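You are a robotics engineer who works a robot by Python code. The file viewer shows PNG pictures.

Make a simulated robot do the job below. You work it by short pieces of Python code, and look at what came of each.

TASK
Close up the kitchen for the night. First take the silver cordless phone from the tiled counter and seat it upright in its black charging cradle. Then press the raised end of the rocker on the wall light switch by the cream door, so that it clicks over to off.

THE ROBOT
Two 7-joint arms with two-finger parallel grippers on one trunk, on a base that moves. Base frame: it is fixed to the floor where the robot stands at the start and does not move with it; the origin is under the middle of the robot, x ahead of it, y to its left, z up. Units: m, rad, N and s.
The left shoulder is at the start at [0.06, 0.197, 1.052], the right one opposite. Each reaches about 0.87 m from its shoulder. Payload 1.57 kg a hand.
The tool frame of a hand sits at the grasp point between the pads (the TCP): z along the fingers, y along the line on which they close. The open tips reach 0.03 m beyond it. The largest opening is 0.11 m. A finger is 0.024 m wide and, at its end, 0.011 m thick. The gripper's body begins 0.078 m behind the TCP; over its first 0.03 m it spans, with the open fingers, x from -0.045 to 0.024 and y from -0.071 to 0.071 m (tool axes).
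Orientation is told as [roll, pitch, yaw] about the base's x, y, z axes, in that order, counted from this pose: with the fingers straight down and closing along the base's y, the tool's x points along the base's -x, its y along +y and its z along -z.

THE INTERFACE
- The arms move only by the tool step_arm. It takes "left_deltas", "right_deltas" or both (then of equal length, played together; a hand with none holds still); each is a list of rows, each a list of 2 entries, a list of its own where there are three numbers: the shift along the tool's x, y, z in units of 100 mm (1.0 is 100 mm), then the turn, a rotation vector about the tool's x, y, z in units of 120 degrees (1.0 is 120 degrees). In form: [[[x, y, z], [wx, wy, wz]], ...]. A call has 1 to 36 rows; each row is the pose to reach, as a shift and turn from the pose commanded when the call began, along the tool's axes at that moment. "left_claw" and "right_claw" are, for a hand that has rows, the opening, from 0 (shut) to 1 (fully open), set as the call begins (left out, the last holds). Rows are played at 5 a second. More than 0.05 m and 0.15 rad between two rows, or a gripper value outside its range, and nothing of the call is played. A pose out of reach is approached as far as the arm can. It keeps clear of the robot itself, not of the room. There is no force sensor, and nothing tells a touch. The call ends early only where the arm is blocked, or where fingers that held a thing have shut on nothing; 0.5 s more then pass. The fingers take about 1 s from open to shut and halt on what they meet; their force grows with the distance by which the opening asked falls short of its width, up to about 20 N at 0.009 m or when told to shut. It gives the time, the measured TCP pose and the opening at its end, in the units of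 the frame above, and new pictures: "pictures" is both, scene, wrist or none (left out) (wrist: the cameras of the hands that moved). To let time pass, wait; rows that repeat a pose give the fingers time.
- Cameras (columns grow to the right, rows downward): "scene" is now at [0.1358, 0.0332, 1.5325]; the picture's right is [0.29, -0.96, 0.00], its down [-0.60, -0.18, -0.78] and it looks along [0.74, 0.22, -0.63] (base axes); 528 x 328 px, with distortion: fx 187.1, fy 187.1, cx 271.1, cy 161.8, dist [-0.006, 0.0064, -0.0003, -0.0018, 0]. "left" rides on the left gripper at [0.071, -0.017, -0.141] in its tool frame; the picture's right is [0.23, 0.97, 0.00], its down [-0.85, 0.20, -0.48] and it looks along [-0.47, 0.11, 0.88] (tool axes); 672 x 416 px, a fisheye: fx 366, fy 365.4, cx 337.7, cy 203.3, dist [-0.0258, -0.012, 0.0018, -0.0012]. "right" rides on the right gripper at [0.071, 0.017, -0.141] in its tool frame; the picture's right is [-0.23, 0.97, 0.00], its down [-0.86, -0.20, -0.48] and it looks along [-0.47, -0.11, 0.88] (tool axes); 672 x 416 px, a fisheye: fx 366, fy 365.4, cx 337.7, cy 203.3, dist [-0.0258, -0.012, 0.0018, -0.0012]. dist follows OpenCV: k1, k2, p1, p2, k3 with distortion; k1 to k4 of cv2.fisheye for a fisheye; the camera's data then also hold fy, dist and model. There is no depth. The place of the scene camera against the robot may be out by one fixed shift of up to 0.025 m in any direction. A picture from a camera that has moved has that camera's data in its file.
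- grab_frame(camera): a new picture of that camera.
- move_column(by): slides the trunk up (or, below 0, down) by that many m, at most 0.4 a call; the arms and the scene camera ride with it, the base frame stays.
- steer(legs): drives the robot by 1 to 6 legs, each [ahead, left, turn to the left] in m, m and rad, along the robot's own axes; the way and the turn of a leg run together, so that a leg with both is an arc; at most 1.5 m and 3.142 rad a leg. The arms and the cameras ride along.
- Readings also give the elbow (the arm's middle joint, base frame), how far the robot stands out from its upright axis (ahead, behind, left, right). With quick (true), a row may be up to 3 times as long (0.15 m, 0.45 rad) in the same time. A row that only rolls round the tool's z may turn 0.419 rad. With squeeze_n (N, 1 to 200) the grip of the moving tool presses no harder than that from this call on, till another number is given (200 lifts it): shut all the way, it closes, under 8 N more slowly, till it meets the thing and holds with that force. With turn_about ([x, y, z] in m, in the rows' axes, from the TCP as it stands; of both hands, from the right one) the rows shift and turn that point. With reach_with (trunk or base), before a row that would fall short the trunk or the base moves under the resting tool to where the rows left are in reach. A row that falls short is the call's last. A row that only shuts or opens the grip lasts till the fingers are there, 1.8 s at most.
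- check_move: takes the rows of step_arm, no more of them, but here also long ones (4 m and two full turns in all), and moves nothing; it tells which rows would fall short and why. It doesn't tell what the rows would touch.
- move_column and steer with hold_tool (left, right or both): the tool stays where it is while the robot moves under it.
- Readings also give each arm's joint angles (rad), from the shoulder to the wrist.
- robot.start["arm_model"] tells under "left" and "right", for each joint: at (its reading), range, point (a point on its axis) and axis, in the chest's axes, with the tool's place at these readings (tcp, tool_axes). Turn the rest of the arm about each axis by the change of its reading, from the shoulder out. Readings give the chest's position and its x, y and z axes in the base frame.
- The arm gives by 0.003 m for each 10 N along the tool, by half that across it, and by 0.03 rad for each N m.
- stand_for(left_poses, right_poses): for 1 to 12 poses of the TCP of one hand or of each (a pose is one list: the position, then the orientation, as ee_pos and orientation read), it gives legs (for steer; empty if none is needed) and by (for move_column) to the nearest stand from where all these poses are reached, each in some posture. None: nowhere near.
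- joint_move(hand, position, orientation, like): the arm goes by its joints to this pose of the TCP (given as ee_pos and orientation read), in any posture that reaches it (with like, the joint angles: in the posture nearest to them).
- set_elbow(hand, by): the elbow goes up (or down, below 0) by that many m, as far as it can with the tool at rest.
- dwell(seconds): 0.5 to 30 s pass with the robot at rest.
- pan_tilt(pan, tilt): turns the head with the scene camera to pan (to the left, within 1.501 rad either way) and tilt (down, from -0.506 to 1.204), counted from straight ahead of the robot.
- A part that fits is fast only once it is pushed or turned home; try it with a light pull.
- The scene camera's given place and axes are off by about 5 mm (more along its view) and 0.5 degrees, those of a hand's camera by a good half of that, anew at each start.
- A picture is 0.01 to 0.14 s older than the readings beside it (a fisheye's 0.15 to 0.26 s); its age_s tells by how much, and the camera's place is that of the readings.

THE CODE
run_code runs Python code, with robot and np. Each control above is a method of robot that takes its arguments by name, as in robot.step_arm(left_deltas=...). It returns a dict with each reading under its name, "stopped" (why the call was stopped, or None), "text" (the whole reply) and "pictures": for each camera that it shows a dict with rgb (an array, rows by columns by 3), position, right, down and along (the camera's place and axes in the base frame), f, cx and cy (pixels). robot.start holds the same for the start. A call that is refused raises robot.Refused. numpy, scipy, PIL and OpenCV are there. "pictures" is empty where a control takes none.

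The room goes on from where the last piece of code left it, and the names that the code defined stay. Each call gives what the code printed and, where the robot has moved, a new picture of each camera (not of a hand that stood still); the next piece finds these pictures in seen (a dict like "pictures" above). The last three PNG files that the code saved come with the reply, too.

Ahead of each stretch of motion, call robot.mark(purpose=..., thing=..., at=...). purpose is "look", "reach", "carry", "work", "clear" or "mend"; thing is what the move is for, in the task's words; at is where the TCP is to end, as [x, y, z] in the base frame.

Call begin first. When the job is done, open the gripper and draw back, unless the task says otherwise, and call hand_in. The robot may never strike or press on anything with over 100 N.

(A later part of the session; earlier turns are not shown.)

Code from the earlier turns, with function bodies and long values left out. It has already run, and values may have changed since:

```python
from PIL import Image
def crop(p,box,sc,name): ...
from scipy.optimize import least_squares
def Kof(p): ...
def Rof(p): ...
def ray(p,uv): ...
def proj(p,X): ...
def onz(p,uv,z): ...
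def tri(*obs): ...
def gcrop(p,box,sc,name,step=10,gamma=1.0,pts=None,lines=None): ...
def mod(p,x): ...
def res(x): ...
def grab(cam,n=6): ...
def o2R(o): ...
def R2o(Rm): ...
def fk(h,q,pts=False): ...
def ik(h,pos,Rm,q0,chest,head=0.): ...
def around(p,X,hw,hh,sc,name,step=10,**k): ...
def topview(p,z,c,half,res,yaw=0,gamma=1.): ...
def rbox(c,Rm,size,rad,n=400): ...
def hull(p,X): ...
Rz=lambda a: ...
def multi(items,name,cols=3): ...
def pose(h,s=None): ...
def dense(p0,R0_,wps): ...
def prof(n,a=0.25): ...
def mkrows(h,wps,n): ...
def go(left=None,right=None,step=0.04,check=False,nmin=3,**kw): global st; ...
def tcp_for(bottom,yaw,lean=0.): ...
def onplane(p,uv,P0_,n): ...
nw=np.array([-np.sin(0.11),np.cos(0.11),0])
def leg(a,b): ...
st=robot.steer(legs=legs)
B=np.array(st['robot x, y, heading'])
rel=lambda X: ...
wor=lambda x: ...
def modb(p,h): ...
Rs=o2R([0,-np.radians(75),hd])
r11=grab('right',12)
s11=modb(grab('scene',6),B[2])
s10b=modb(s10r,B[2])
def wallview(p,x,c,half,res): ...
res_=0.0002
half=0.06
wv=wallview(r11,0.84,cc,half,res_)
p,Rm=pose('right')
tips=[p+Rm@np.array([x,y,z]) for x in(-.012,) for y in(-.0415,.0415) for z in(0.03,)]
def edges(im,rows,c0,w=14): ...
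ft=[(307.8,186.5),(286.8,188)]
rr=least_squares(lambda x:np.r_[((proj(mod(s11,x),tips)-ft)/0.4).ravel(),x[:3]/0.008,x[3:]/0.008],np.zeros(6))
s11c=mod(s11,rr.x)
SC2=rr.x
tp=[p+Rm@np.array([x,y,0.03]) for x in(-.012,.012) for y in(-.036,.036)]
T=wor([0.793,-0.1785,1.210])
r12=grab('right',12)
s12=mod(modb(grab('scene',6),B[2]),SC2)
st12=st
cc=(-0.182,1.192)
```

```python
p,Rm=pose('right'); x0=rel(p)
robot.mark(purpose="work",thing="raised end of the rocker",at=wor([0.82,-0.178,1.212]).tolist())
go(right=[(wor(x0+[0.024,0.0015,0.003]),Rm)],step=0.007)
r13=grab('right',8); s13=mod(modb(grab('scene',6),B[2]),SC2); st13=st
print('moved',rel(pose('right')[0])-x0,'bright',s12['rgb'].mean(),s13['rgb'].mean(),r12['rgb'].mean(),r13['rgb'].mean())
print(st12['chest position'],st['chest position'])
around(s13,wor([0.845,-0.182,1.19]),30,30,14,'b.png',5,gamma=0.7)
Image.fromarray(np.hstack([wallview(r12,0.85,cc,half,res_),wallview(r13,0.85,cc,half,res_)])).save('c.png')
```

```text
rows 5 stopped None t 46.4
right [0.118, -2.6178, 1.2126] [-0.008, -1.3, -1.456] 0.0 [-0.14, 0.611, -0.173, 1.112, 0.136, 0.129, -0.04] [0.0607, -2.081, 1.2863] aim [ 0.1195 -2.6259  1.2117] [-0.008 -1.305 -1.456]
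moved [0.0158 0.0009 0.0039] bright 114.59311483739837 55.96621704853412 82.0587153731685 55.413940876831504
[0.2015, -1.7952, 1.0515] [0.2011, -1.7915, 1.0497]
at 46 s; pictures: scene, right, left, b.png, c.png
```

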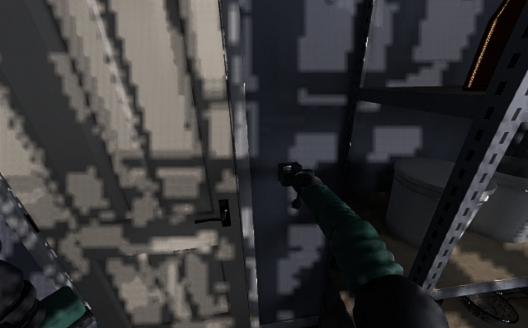

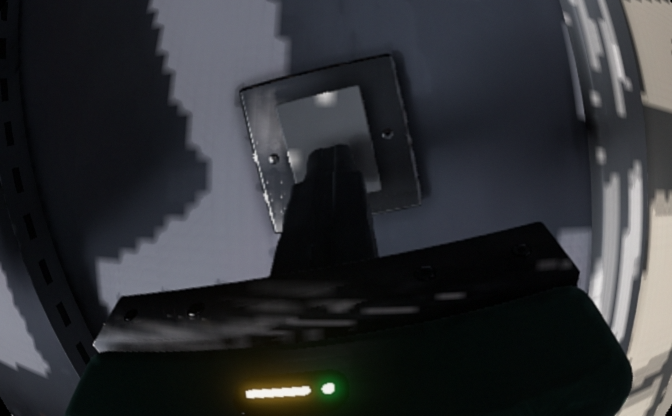

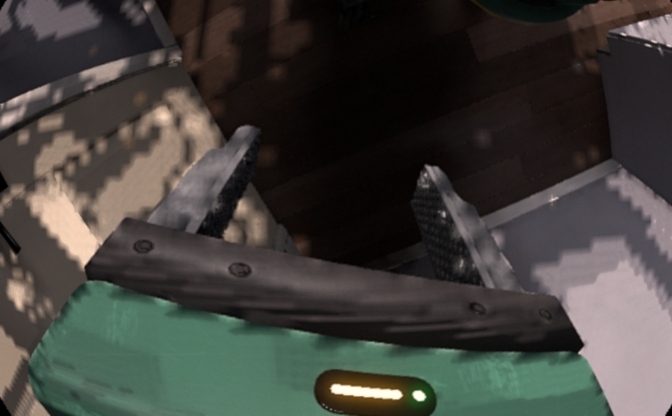

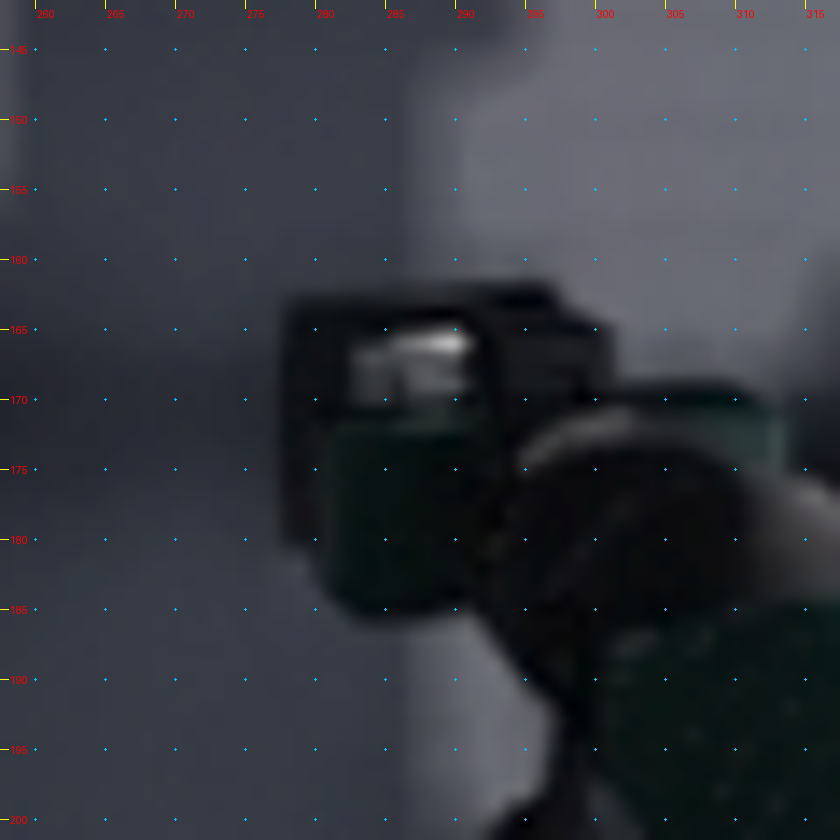

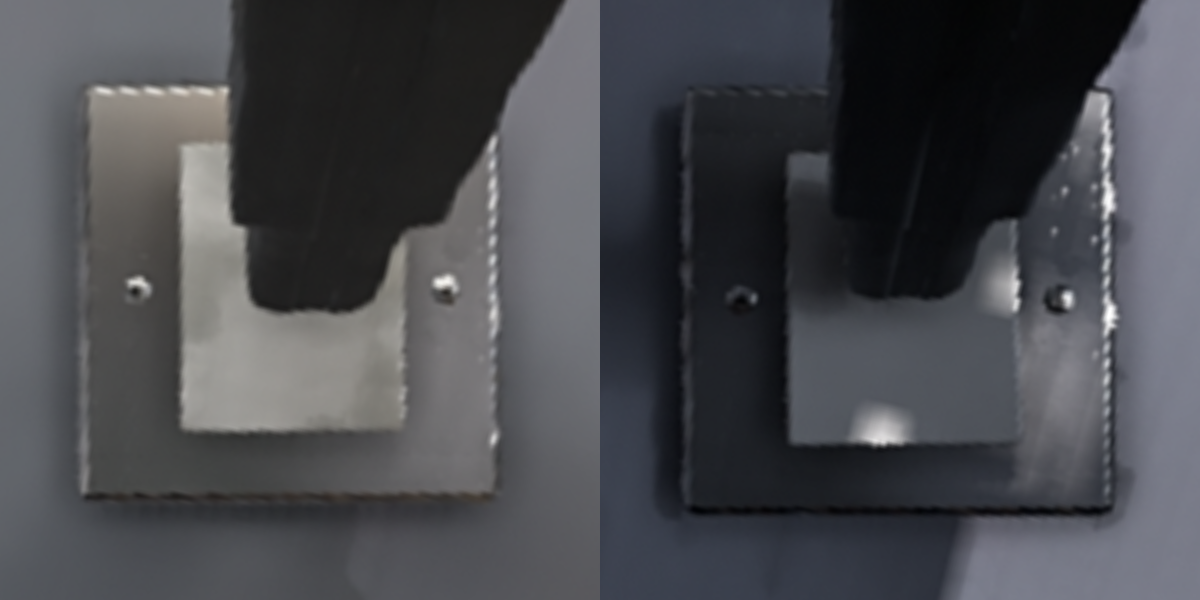

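```python
p,Rm=pose('right'); x1=rel(p)
robot.mark(purpose="clear",thing="wall light switch",at=wor([0.66,-0.19,1.18]).tolist())
go(right=[(wor(x1+[-0.045,0,0]),Rm)],step=0.025)
go(right=[(wor([0.66,-0.19,1.18]),Rs)],step=0.028,right_claw=1.0)
r14=grab('right',12); s14=mod(modb(grab('scene',8),B[2]),SC2)
print(rel(pose('right')[0]),'bright',s14['rgb'].mean())
wv2=wallview(r14,0.845,cc,half,res_)
Image.fromarray(np.hstack([wallview(r11,0.845,cc,half,res_),(255*(wv2/255.)**0.7).astype(np.uint8)])).save('c.png')
```

```text
rows 3 stopped None t 47.4
right [0.1143, -2.5816, 1.2106] [-0.009, -1.31, -1.456] 0.0 [-0.168, 0.456, -0.178, 1.361, 0.124, 0.021, -0.047] [0.0534, -2.0395, 1.3138] aim [ 0.1131 -2.5731  1.2126] [-0.008 -1.3   -1.456]
rows 6 stopped None t 49.0
right [0.0903, -2.4714, 1.1809] [0.001, -1.305, -1.468] 0.11 [-0.201, 0.124, -0.185, 1.922, 0.106, -0.209, -0.075] [0.0277, -1.9483, 1.3569] aim [ 0.0902 -2.4712  1.18  ] [ 0.     -1.309  -1.4608]
[ 0.6602 -0.1899  1.1809] bright 55.49077666913033
at 49 s; pictures: scene, right, left, c.png
```

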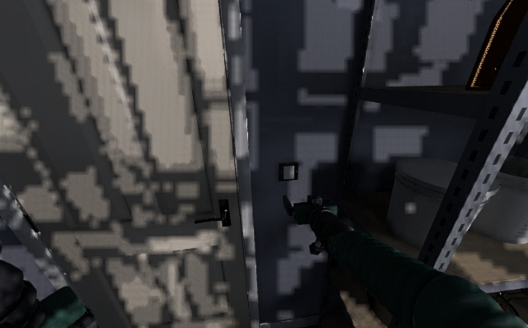

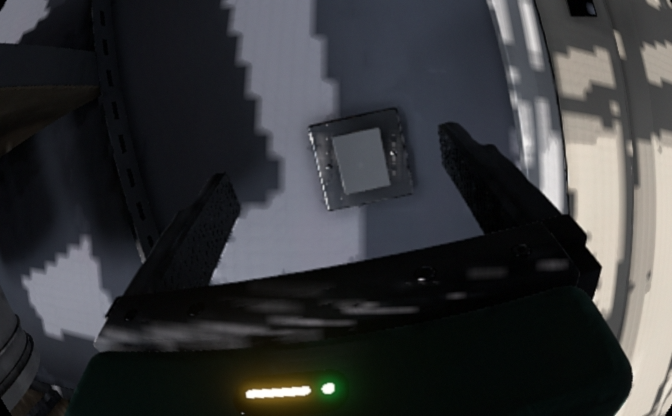

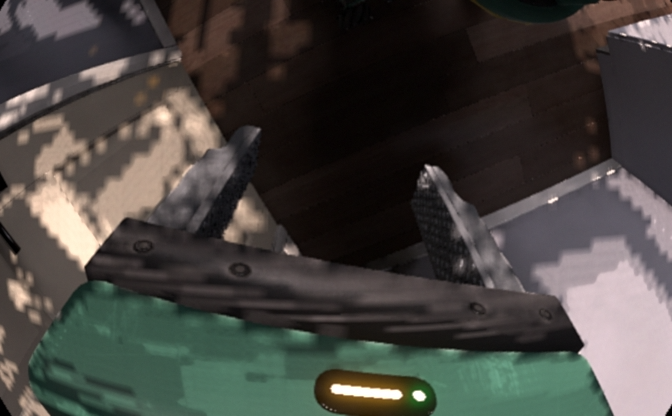

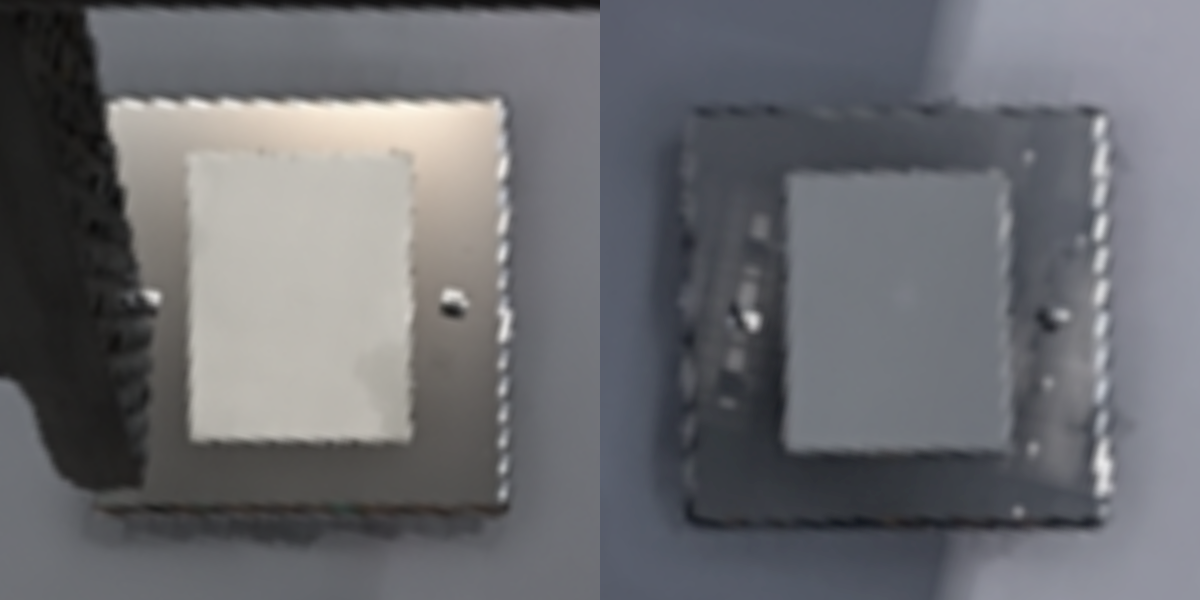

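Request:
hand_in()

```text
Handed in.
```

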